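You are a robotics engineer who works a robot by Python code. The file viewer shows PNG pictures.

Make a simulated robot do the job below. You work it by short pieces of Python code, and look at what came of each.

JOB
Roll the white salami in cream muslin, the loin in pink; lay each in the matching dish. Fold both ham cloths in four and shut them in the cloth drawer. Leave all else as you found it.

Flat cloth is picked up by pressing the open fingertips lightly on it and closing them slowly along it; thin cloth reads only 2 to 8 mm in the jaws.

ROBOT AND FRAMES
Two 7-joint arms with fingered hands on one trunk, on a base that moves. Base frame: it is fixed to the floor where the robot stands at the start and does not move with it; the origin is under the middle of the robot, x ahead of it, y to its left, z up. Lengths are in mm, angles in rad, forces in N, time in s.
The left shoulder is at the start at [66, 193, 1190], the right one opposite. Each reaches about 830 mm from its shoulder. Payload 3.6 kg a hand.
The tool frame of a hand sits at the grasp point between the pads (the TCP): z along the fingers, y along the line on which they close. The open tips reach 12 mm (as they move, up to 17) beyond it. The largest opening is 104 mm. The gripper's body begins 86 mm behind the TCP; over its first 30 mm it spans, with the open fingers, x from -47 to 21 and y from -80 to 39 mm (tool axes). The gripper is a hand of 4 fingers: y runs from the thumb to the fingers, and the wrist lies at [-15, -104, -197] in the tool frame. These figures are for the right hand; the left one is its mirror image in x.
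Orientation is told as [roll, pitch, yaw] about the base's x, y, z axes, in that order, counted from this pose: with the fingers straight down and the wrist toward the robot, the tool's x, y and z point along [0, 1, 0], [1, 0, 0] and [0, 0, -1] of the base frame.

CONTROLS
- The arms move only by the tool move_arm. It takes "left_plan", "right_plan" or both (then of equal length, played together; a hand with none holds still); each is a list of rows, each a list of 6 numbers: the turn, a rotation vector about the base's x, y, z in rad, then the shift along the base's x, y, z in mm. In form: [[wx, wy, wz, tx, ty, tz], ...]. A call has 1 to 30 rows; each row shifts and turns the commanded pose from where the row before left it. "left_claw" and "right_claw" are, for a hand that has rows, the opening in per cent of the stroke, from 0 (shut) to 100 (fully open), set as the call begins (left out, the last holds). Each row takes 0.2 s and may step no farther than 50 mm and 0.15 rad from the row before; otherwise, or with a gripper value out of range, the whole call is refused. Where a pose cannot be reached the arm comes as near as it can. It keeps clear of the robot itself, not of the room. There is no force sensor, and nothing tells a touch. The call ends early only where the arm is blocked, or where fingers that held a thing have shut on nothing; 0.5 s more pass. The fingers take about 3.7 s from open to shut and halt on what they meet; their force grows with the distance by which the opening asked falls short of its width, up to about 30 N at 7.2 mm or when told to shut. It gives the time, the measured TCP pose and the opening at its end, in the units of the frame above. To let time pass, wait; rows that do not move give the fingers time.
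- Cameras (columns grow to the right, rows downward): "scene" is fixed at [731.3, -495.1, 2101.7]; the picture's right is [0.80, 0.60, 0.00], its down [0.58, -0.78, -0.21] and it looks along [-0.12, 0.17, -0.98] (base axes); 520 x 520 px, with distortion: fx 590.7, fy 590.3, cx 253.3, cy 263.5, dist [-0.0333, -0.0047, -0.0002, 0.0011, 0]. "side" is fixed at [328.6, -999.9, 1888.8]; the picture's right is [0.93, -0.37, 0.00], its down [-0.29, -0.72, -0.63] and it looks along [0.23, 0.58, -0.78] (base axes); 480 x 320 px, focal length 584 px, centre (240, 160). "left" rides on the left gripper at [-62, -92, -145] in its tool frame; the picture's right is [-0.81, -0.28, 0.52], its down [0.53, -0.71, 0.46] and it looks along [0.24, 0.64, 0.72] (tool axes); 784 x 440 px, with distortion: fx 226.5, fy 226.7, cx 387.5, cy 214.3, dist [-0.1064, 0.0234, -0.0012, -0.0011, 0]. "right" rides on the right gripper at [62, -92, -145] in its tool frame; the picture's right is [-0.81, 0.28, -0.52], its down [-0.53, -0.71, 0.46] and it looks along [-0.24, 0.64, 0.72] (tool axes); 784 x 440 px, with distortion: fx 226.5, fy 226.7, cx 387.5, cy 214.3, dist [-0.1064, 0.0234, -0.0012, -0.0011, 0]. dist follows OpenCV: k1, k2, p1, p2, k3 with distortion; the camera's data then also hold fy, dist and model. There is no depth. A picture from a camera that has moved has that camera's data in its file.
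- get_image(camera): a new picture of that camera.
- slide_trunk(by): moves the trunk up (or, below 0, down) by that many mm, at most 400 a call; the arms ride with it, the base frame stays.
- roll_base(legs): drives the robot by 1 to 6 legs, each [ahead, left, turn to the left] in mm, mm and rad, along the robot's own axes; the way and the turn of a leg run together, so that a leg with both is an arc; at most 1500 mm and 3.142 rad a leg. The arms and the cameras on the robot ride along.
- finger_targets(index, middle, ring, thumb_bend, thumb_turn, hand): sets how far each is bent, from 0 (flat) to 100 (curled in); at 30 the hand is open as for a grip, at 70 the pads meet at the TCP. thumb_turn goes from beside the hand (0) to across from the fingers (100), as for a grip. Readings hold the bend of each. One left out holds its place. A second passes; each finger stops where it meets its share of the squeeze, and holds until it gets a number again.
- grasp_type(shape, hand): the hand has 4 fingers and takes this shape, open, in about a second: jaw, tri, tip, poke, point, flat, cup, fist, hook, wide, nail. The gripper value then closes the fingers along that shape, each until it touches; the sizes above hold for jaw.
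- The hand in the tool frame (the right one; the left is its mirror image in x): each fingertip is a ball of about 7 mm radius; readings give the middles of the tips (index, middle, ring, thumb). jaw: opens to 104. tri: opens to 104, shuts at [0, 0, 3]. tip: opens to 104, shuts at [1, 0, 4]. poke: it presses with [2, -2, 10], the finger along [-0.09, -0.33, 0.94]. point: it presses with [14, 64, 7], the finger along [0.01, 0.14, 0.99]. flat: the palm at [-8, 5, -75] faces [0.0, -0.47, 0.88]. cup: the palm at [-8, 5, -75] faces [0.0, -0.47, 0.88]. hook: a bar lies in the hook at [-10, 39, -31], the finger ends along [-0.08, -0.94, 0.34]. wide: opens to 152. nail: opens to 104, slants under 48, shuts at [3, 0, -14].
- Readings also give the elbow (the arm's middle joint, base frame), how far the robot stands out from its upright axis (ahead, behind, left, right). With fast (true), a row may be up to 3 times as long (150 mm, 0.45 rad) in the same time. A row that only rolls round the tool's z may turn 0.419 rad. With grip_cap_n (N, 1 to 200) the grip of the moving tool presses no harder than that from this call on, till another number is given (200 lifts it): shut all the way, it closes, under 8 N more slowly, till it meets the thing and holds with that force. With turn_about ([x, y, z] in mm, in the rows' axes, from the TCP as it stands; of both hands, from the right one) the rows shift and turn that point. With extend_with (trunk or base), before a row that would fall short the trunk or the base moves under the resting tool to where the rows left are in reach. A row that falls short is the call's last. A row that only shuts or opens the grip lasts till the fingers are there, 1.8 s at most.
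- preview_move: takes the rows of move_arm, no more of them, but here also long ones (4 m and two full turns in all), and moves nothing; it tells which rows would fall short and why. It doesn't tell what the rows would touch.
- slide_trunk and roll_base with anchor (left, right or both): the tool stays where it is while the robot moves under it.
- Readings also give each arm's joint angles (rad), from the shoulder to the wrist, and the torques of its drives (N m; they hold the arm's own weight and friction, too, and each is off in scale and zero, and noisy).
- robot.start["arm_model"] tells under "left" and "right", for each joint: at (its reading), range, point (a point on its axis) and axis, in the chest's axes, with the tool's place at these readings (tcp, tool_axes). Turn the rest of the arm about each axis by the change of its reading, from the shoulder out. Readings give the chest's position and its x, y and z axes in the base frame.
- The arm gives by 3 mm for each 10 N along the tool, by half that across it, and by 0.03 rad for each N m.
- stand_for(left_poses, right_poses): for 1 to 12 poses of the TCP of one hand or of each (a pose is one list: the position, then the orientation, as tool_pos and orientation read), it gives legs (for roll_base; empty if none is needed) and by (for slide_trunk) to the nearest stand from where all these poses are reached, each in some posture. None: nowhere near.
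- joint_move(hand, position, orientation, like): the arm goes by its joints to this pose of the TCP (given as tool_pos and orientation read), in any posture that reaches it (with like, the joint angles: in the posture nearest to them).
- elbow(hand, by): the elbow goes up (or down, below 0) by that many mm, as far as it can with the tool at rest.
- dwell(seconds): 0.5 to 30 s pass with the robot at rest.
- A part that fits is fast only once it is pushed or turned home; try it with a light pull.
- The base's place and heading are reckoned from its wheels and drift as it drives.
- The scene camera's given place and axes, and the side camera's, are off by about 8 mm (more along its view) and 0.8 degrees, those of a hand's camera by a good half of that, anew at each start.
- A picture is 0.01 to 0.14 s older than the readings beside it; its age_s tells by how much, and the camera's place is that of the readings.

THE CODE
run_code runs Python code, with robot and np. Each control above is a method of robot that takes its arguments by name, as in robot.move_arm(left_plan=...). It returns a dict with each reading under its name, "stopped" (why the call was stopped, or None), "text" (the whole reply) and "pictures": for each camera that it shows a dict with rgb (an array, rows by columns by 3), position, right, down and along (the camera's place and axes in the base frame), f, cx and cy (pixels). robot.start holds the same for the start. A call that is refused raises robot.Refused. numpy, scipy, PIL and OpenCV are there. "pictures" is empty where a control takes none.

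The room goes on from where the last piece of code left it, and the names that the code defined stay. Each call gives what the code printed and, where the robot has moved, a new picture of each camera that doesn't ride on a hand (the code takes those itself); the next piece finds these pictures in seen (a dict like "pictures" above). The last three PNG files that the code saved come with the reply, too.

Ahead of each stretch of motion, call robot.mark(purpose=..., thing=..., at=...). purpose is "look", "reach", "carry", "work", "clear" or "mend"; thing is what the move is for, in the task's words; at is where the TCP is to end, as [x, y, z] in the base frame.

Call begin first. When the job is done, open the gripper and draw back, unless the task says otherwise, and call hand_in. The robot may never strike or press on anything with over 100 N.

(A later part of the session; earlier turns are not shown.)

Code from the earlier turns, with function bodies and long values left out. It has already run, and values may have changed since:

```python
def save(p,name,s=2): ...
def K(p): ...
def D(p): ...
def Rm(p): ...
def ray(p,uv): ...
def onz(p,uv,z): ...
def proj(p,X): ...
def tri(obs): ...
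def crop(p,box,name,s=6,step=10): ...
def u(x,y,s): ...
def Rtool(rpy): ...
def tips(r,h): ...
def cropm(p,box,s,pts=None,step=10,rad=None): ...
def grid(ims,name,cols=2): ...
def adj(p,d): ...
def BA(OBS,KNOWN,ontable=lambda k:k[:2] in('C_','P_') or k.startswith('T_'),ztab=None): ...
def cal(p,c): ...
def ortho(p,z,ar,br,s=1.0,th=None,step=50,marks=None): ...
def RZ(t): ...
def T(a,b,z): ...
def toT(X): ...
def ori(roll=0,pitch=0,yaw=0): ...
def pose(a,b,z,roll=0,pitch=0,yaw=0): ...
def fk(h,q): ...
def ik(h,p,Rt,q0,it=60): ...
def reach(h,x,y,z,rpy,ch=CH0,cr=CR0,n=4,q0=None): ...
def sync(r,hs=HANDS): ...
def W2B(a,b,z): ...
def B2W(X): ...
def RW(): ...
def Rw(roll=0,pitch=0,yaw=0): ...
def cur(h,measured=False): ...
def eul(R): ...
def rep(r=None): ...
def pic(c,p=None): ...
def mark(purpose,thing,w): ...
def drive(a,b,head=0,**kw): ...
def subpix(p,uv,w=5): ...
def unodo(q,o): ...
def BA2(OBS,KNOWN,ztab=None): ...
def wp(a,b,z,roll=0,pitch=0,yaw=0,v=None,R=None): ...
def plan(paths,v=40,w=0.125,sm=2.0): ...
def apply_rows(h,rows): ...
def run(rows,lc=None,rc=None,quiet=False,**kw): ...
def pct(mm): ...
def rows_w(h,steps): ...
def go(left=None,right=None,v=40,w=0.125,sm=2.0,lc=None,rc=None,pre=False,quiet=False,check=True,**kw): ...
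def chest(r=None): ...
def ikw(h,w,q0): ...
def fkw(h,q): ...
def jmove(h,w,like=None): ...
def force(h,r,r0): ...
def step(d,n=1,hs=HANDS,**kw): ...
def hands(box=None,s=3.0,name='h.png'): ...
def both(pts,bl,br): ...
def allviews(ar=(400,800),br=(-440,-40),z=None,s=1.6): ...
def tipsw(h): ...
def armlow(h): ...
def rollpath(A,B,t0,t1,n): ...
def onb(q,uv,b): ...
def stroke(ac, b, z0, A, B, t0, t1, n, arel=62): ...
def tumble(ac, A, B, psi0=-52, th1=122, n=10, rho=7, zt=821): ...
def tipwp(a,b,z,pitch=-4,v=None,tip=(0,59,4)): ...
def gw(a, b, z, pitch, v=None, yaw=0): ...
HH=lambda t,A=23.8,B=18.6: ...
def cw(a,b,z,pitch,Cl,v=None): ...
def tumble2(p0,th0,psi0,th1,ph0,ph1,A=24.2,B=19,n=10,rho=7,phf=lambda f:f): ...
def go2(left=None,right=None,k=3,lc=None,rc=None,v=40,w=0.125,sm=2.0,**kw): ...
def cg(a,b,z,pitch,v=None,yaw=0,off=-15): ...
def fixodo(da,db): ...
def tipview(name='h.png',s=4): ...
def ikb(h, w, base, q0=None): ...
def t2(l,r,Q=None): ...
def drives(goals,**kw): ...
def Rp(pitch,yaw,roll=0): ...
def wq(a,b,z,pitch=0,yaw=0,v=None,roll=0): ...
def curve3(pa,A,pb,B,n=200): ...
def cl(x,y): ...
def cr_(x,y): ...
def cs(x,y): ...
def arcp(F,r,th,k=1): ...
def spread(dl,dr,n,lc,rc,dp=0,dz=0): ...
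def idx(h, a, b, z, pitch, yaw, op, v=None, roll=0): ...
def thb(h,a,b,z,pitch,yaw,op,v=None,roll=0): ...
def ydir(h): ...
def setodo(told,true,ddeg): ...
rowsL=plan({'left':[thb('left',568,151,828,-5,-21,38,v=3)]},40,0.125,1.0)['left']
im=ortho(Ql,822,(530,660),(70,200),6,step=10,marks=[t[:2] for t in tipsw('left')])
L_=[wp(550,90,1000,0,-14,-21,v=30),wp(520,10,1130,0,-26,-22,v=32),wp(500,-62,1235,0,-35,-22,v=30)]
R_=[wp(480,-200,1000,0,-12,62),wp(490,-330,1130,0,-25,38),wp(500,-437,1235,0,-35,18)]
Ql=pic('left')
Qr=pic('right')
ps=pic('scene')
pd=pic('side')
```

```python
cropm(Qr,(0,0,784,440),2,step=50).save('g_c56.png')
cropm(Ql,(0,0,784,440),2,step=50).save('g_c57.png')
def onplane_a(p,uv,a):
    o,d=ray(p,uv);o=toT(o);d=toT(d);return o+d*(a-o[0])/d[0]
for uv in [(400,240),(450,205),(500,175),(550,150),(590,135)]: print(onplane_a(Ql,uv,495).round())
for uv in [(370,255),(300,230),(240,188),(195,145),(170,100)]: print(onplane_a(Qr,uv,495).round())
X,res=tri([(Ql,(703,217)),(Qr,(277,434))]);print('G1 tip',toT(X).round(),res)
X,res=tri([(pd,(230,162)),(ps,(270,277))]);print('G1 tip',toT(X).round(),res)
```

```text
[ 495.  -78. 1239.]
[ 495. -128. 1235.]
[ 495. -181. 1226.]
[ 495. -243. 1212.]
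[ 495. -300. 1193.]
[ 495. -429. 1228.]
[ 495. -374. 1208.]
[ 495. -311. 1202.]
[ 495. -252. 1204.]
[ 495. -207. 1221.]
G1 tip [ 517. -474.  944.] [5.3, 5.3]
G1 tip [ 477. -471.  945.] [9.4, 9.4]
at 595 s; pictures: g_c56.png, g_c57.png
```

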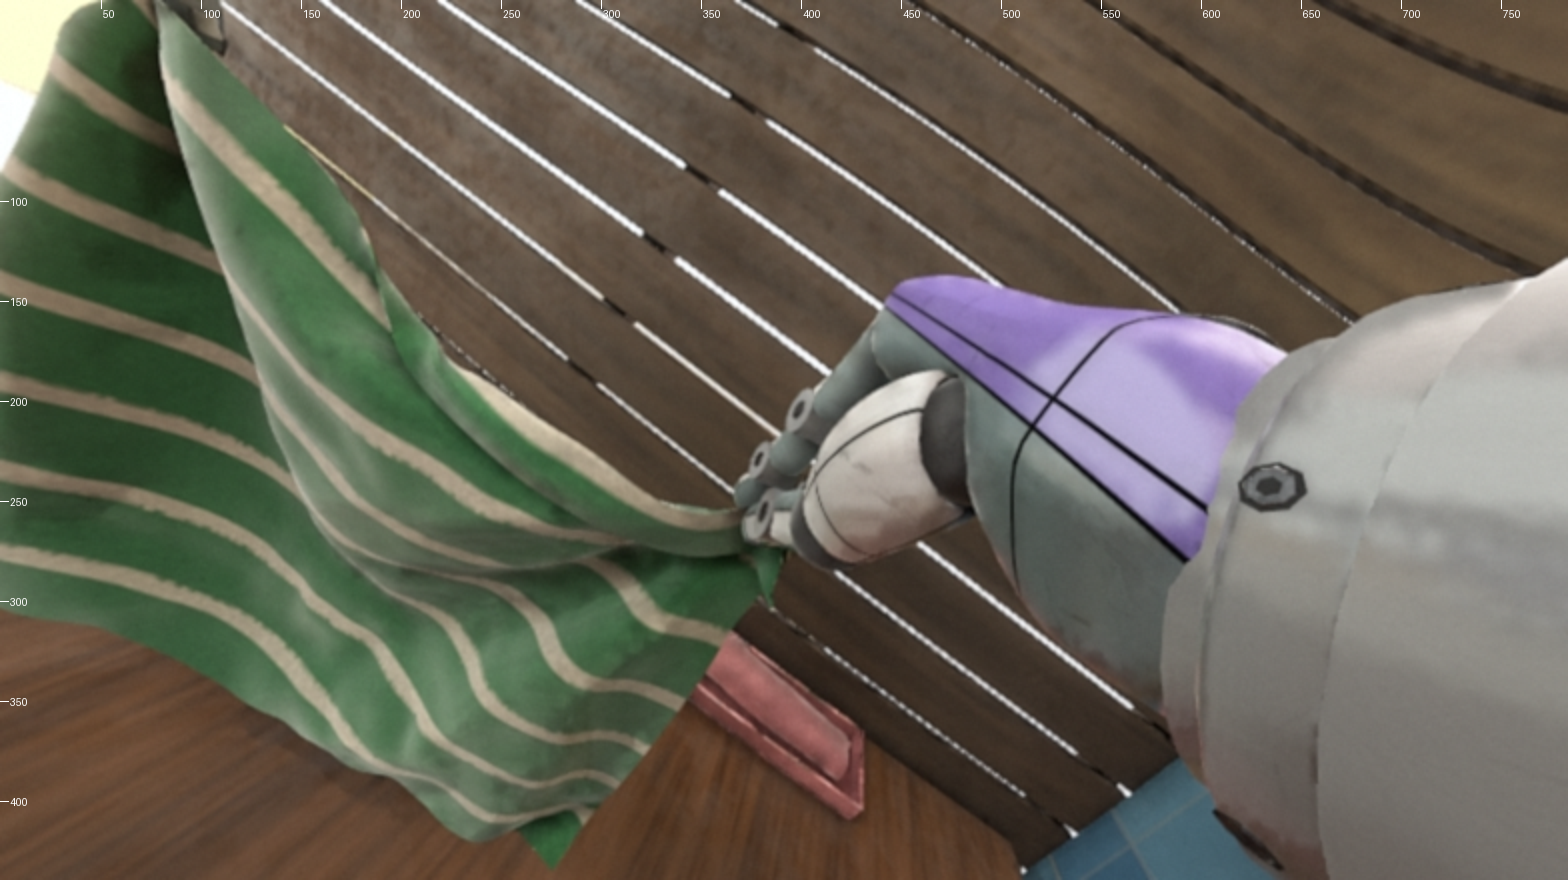

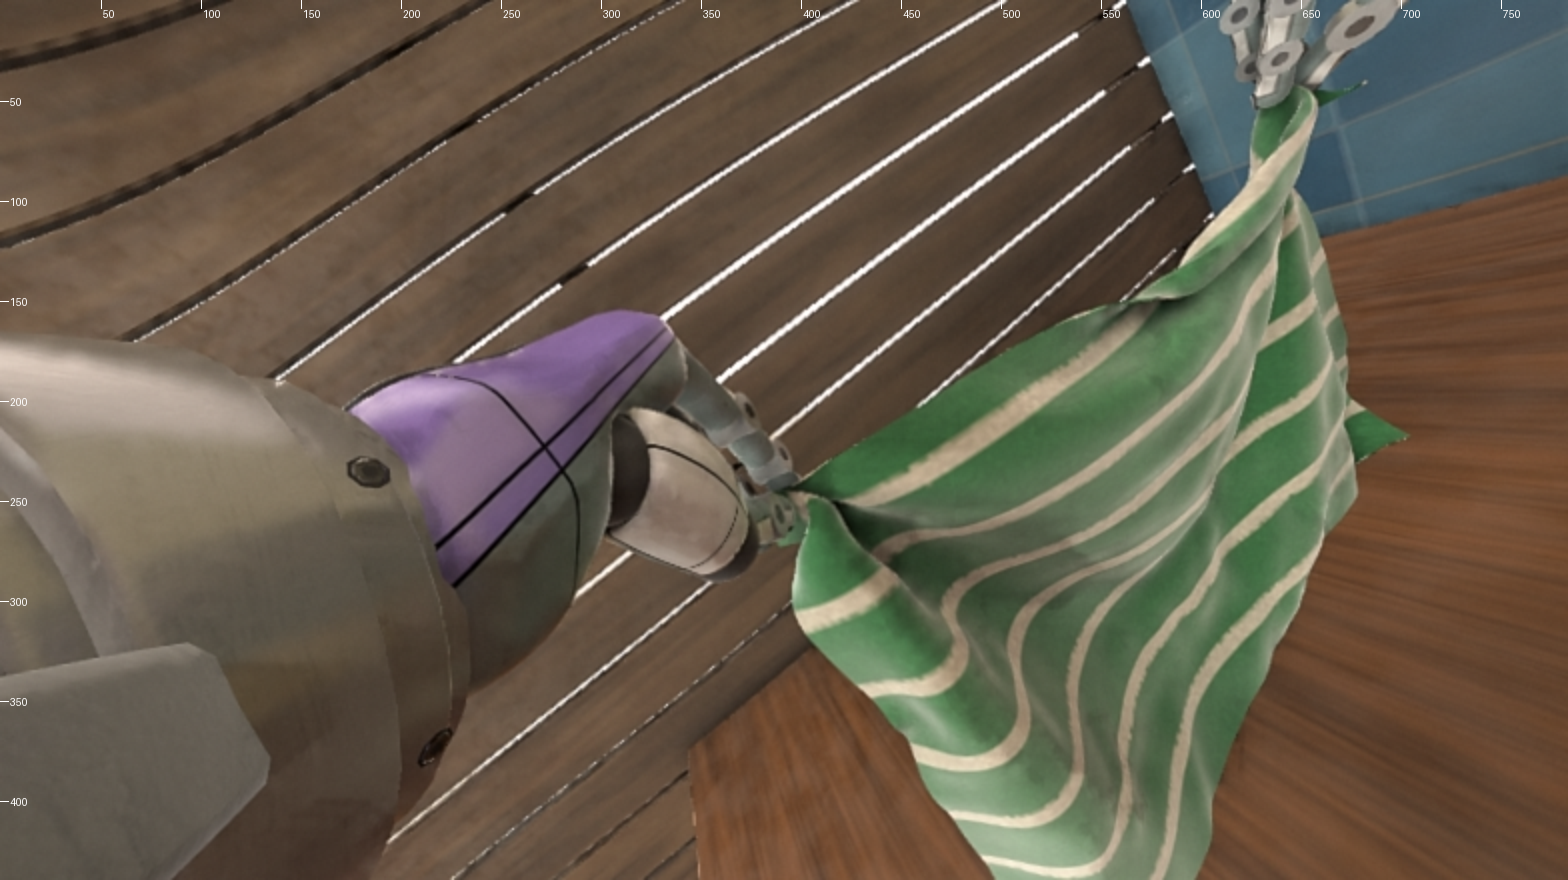

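```python
A_=[(665,247),(652,280),(636,320),(620,360),(607,400),(603,430)]
B_=[(0,305),(50,317),(100,337),(150,367),(190,390),(215,410),(240,420),(258,413)]
print(curve3(Ql,A_,Qr,B_).round())
A_=[(117,80),(125,87),(138,93)]
print([onplane_a(pd,uv,490).round() for uv in A_+[(113,62)]])
```

```text
[[ 542. -435.  903.    0.]
 [ 564. -418.  826.    0.]
 [ 525. -300.  872.    0.]
 [ 495. -215.  906.    0.]
 [ 478. -158.  913.    0.]
 [ 475. -130.  900.    6.]]
[array([490.,  19., 827.]), array([490., -19., 829.]), array([490., -84., 855.]), array([490.,  19., 888.])]
at 595 s; pictures: none, as the robot has not moved
```

```python
mark('work','green ham cloth',(435,-275,1178))
r=go(left=[wp(435,-78,1178,0,-32,-35)],right=[wp(435,-470,1178,0,-32,12)],v=22,sm=6)
Ql=pic('left');Qr=pic('right');ps=pic('scene');pd=pic('side')
grid([cropm(Ql,(300,0,784,440),1.8,step=50),cropm(Qr,(0,0,484,440),1.8,step=50)],'g_c58.png',2)
save(pd,'g_d58.png',3)
cropm(ps,(170,0,410,320),3.3,step=20).save('g_s58.png')
```

```text
left [ 435.1  -77.1 1176.6] [ -0.3 -32.  -34.8] err [ 0.1  0.9 -1.4] [-0.2  0.1  0.1] open 0.0 bend [63.0, 73.0, 71.0, 74.0, 100.0] elbow [ 148.  184. 1074.]
right [ 434.4 -470.7 1176.7] [ -0.2 -31.8  12.2] err [-0.6 -0.7 -1.3] [-0.2  0.2  0.1] open 0.0 bend [68.0, 71.0, 72.0, 70.0, 100.0] elbow [  84. -744. 1196.]
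t 598.3 base [ -71.6 -252.2] -0.3 chest [ -27.3 -252.7 1201.7] tilt 24.3
at 600 s; pictures: scene, side, g_c58.png, g_d58.png, g_s58.png
```

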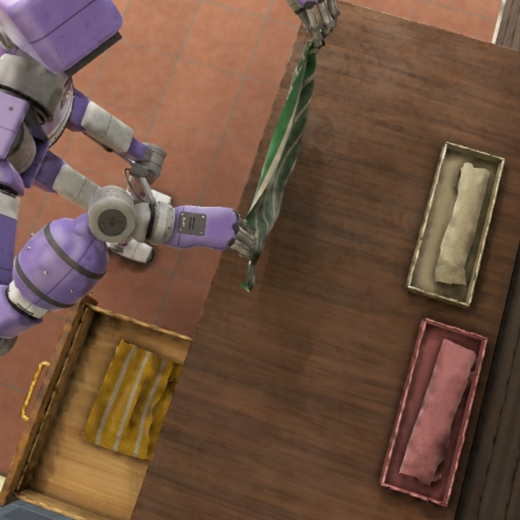

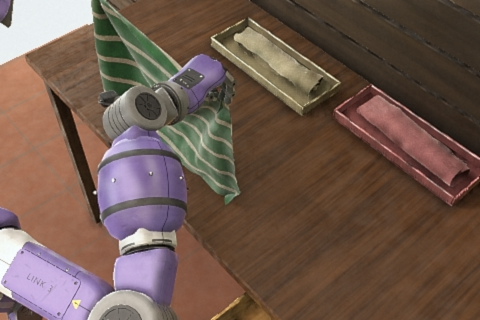

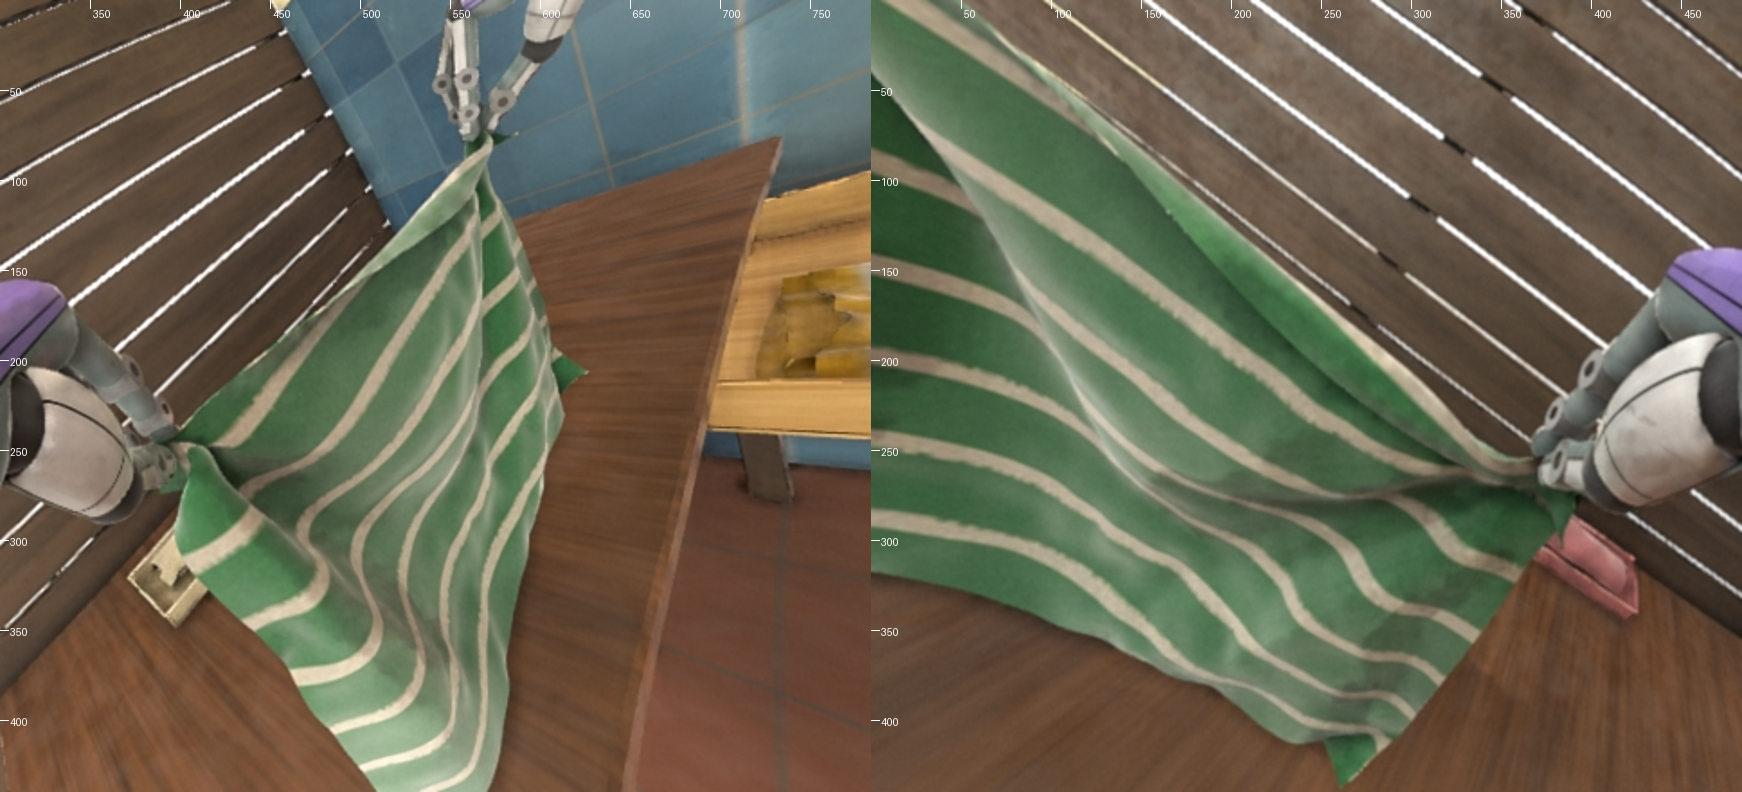

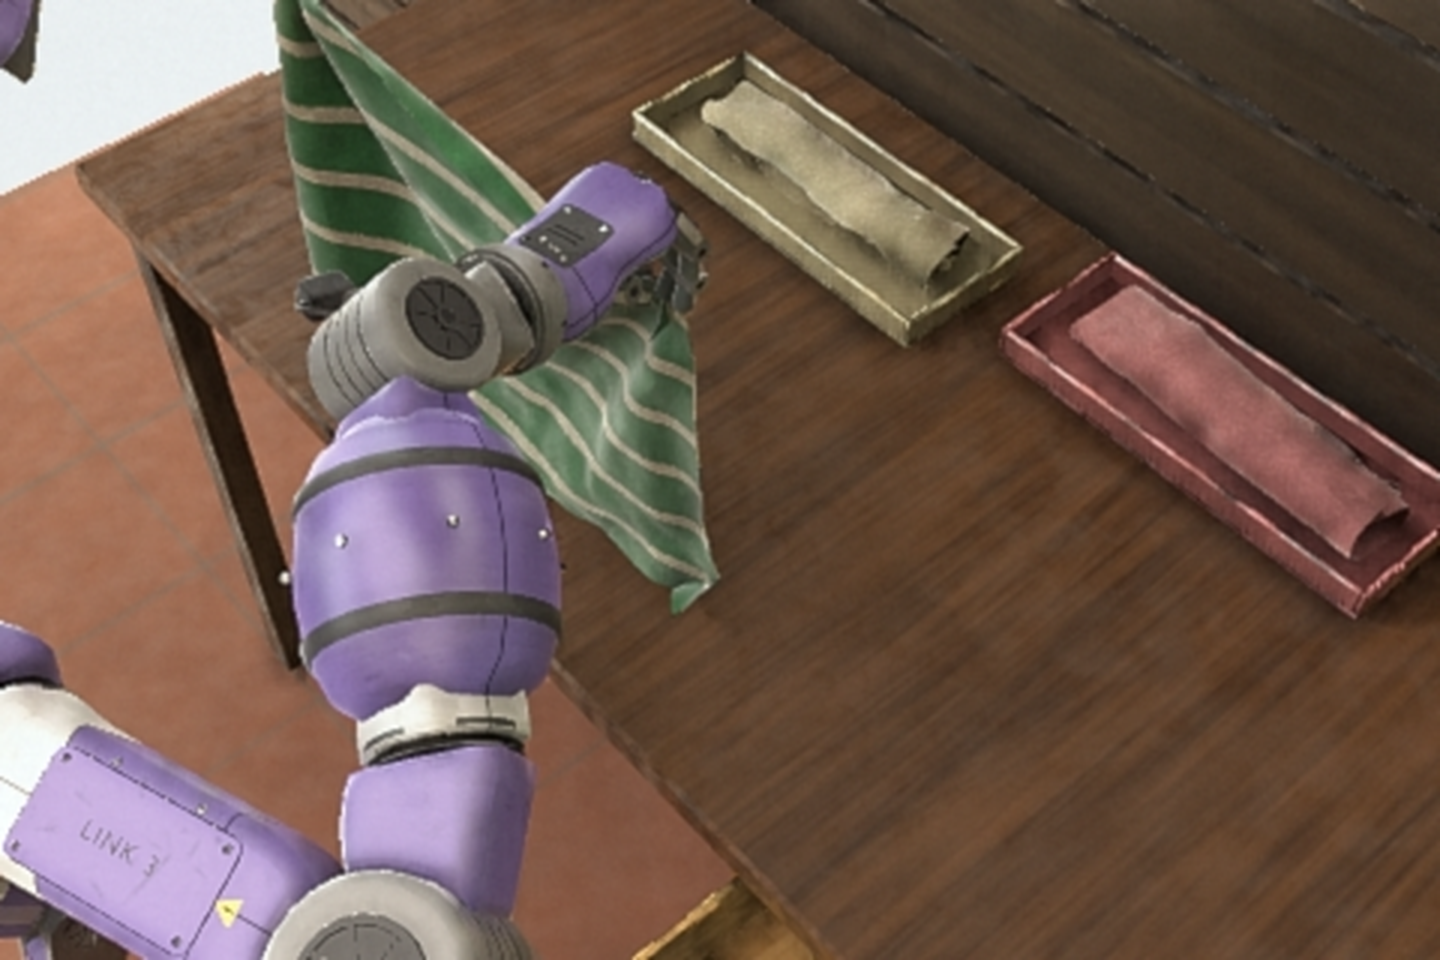

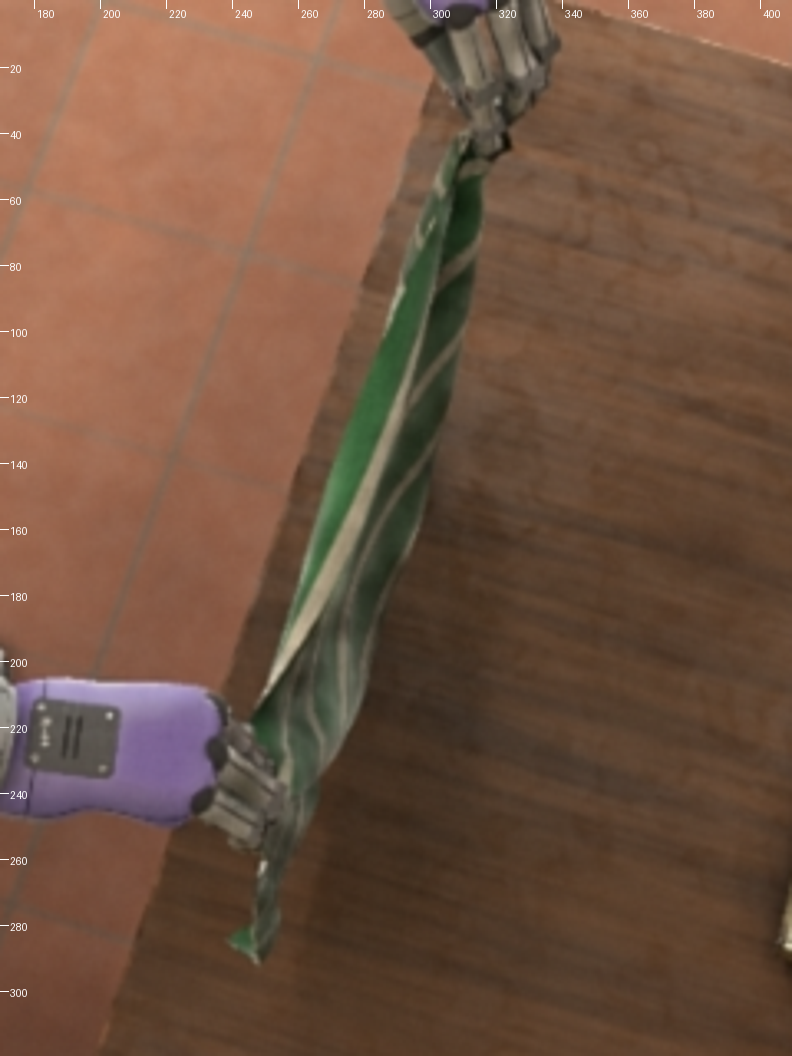

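```python
mark('work','green ham cloth',(640,-275,985))
L_=[wp(450,-78,1140,0,-31,-35,v=18),wp(640,-78,985,0,-22,-35,v=22)]
R_=[wp(450,-470,1140,0,-31,12,v=18),wp(640,-470,985,0,-22,12,v=22)]
r=go(left=L_,right=R_,sm=3)
Ql=pic('left');Qr=pic('right');ps=pic('scene');pd=pic('side')
grid([cropm(Ql,(300,0,784,440),1.8,step=50),cropm(Qr,(0,0,484,440),1.8,step=50)],'g_c59.png',2)
save(pd,'g_d59.png',3)
ortho(ps,823,(350,720),(-580,30),2.4,step=50).save('g_s59.png')
```

```text
left [640.8 -77.5 983.2] [  0.  -22.2 -34.9] err [ 0.8  0.5 -1.8] [-0.1 -0.2  0.1] open 0.0 bend [63.0, 73.0, 71.0, 74.0, 100.0] elbow [ 233.   77. 1047.]
right [ 640.  -470.2  984.1] [ -0.1 -22.   12.2] err [ 0.  -0.2 -0.9] [-0.1 -0.   0.2] open 0.0 bend [68.0, 71.0, 72.0, 70.0, 100.0] elbow [ 219. -652. 1134.]
t 603.5 base [ -71.6 -252.2] -0.3 chest [ -27.  -252.5 1201.3] tilt 24.4
at 604 s; pictures: scene, side, g_c59.png, g_d59.png, g_s59.png
```

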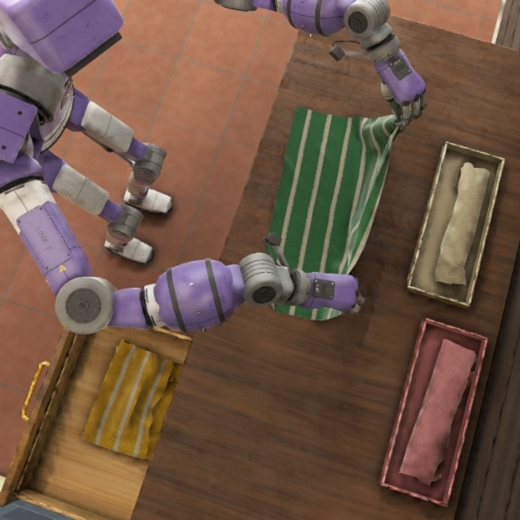

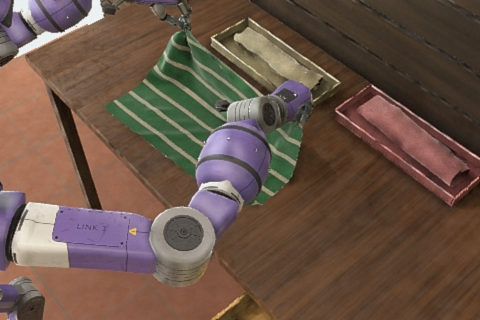

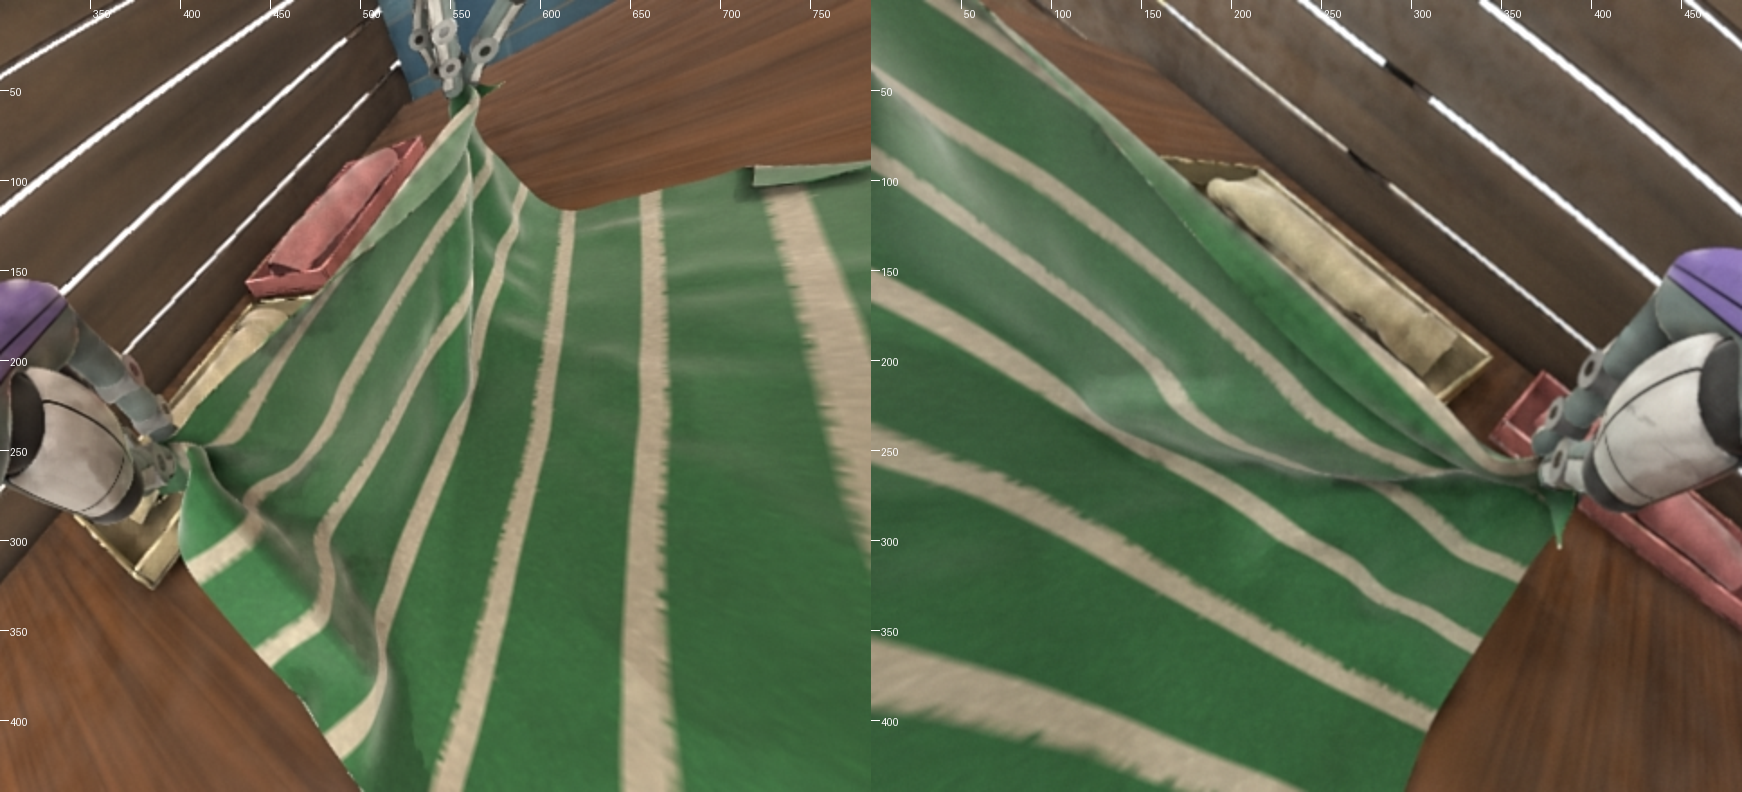

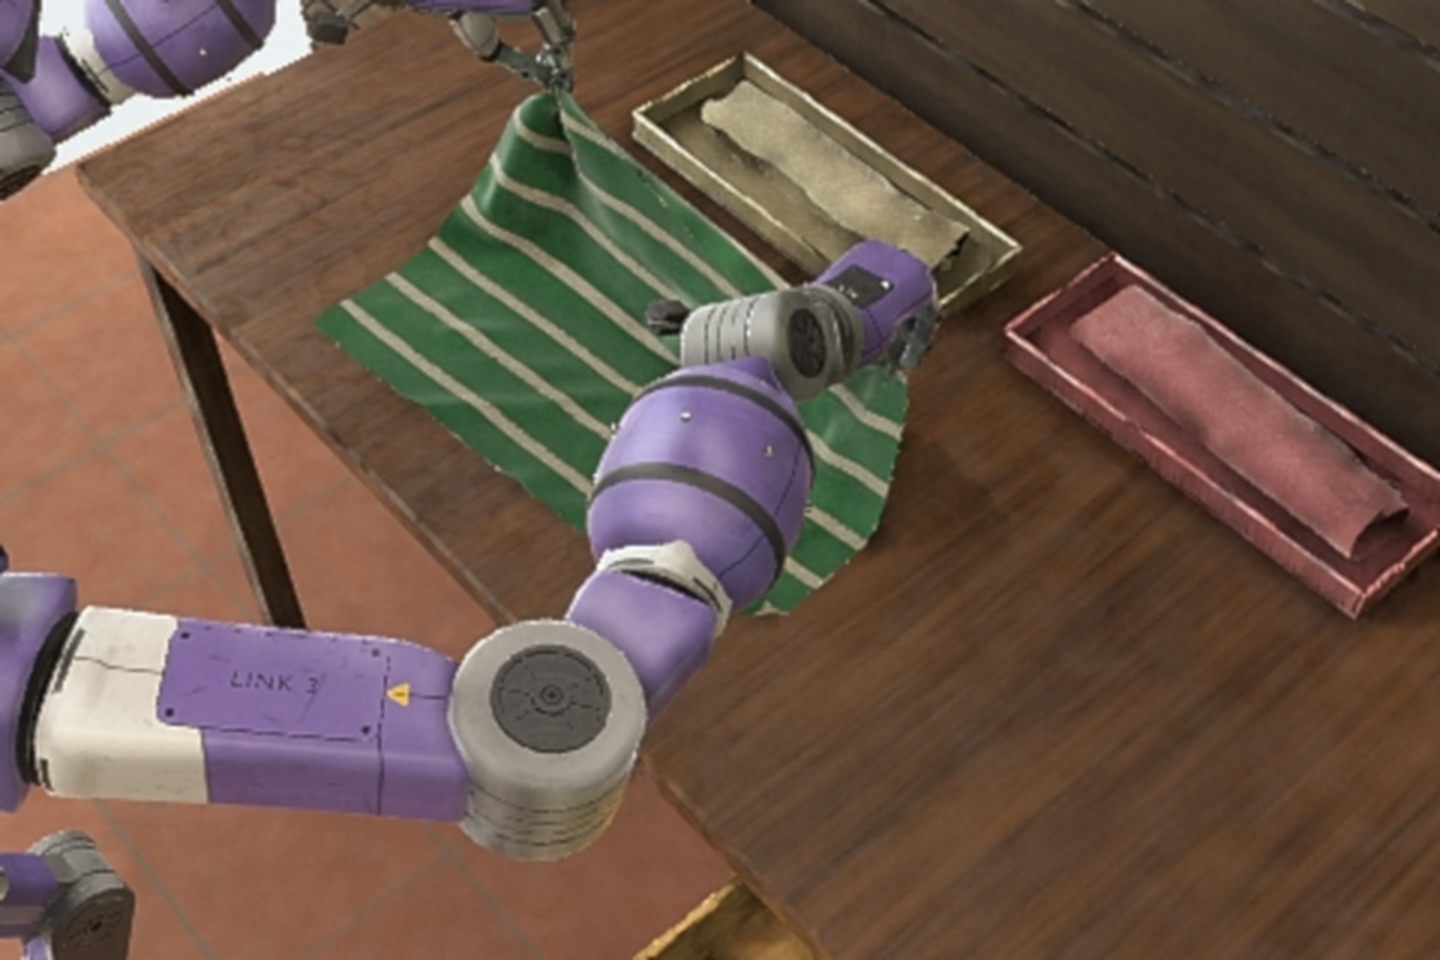

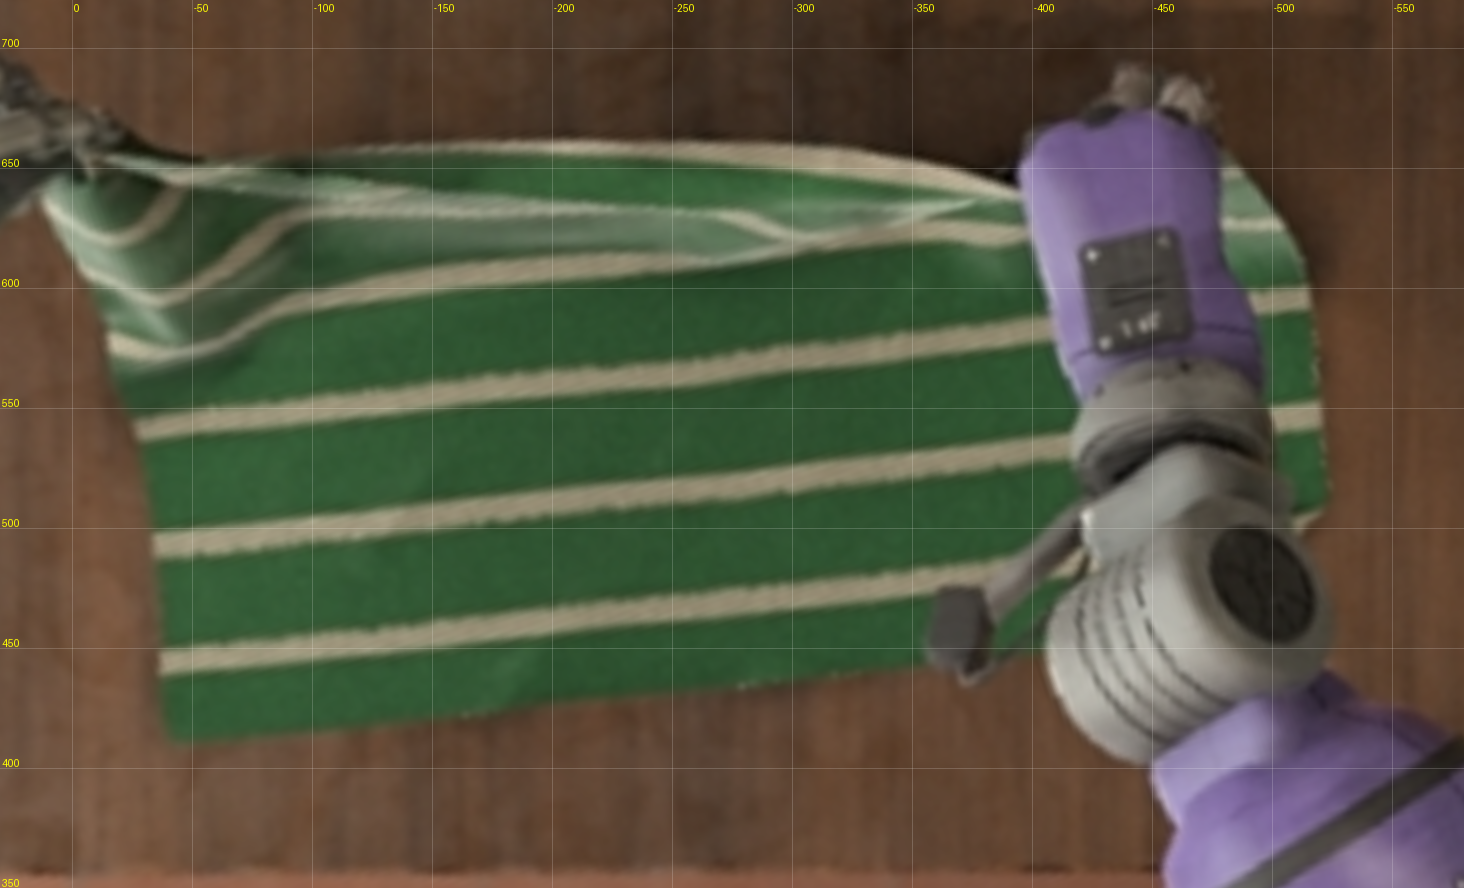

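```python
grid([cropm(Ql,(690,60,784,130),9),ortho(Ql,823,(430,560),(-560,-430),5,step=20)],'g_c60.png',2)
grid([cropm(pd,(235,180,285,220),14),cropm(ps,(255,290,305,335),14)],'g_c61.png',2)
print(toT(Ql['position']),toT(Qr['position']))
```

```text
[ 490.   -49.6 1082.2] [ 500.4 -442.7 1077.2]
at 604 s; pictures: g_c60.png, g_c61.png
```

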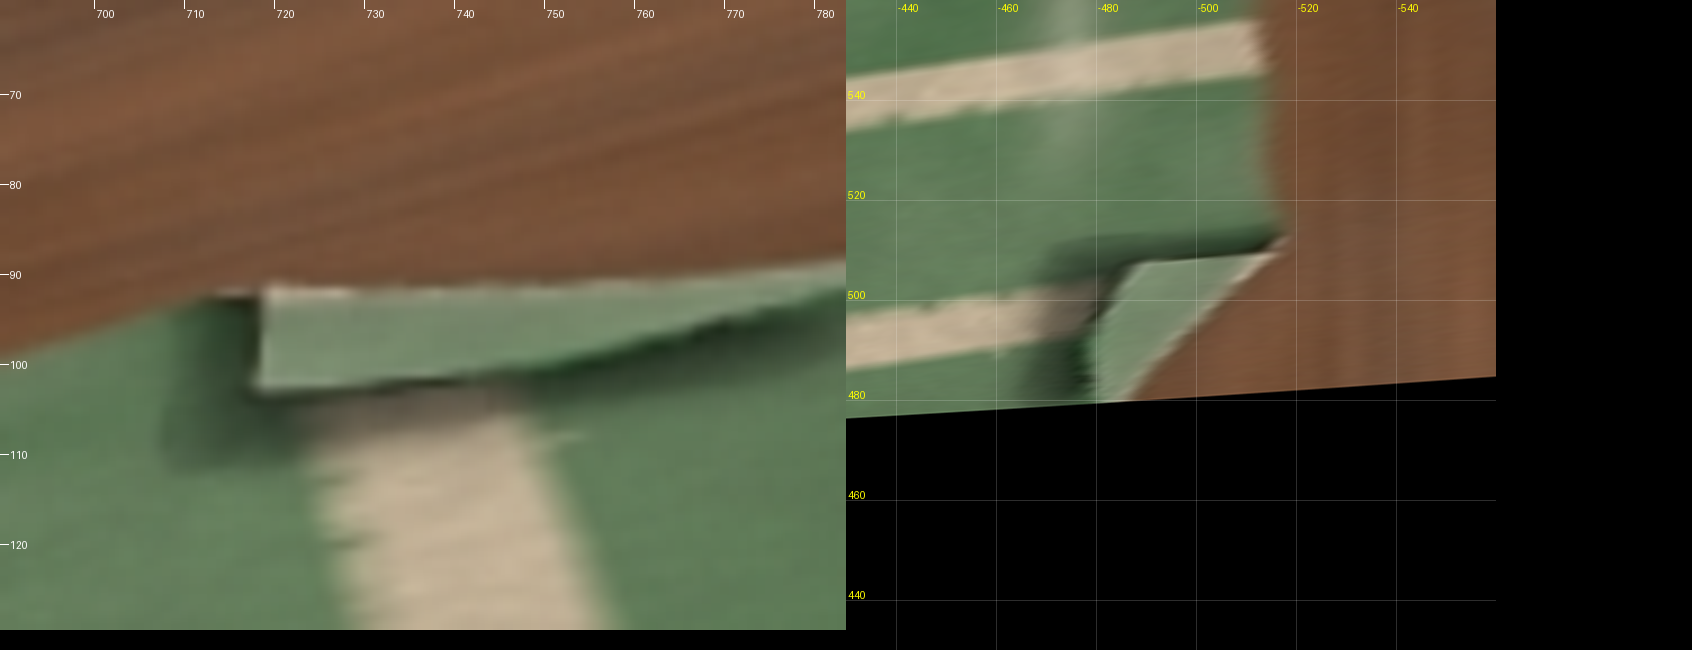

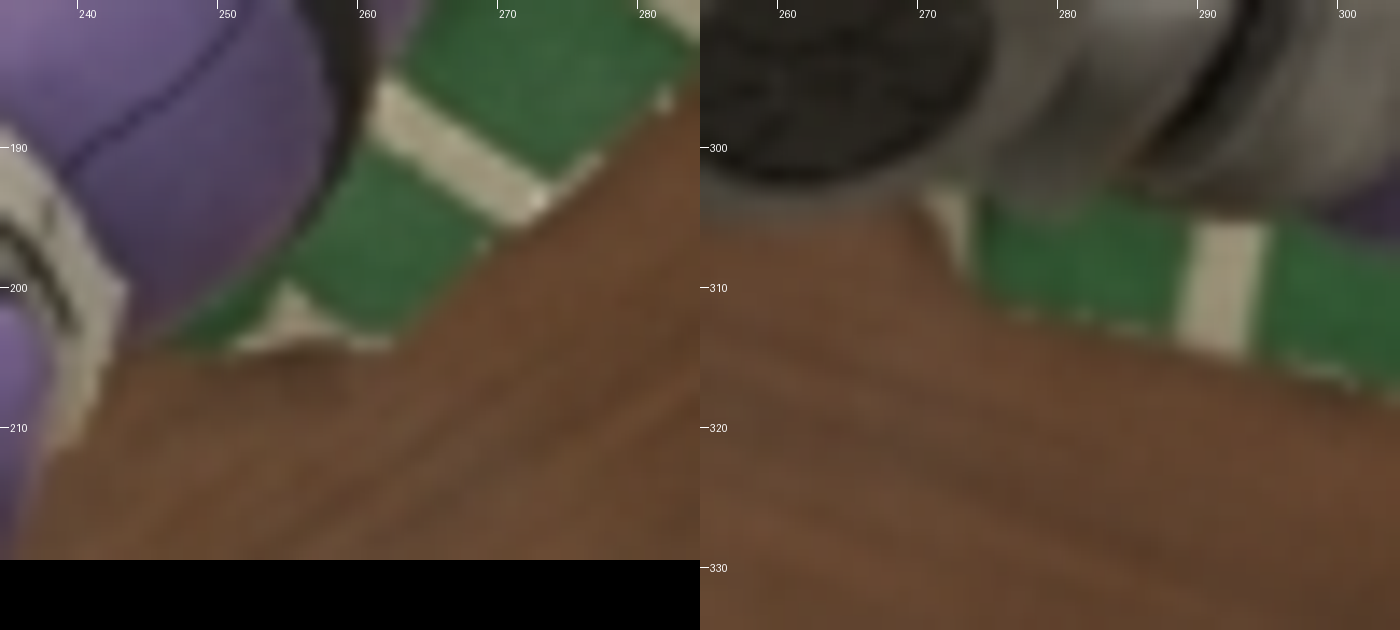

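```python
L_=[wp(545,-76,905,0,-18,-45,v=20),wp(490,-72,868,0,-14,-55,v=14)]
R_=[wp(572,-456,885,0,-22,20,v=20),wp(545,-450,839,0,-22,28,v=12)]
mark('work','green ham cloth first fold',(475,-505,835))
r=go(left=L_,right=R_,sm=2)
Ql=pic('left');Qr=pic('right');ps=pic('scene');pd=pic('side')
print(tipsw('right'))
grid([cropm(Ql,(300,0,784,440),1.8,step=50),cropm(Qr,(150,100,500,440),2.4,step=50)],'g_c62.png',2)
save(pd,'g_d62.png',3)
ortho(ps,823,(350,720),(-580,30),2.4,step=50).save('g_s62.png')
```

```text
left [490.1 -70.9 866.3] [ -0.  -13.9 -55.1] err [ 0.1  1.1 -1.7] [ 0.1  0.  -0.1] open 0.0 bend [63.0, 73.0, 71.0, 74.0, 100.0] elbow [140. 134. 997.]
right [ 544.9 -450.5  839. ] [ -0.2 -22.2  28. ] err [-0.1 -0.5  0. ] [-0.1 -0.3 -0.1] open 0.0 bend [68.0, 71.0, 72.0, 70.0, 100.0] elbow [ 167. -681. 1085.]
t 607.0 base [ -71.6 -252.2] -0.3 chest [ -27.1 -252.5 1201.7] tilt 24.3
[[ 547.  -441.4  835.2]
 [ 553.7 -460.   836.7]
 [ 558.3 -475.3  839. ]
 [ 543.  -452.4  834.3]]
at 607 s; pictures: scene, side, g_c62.png, g_d62.png, g_s62.png
```

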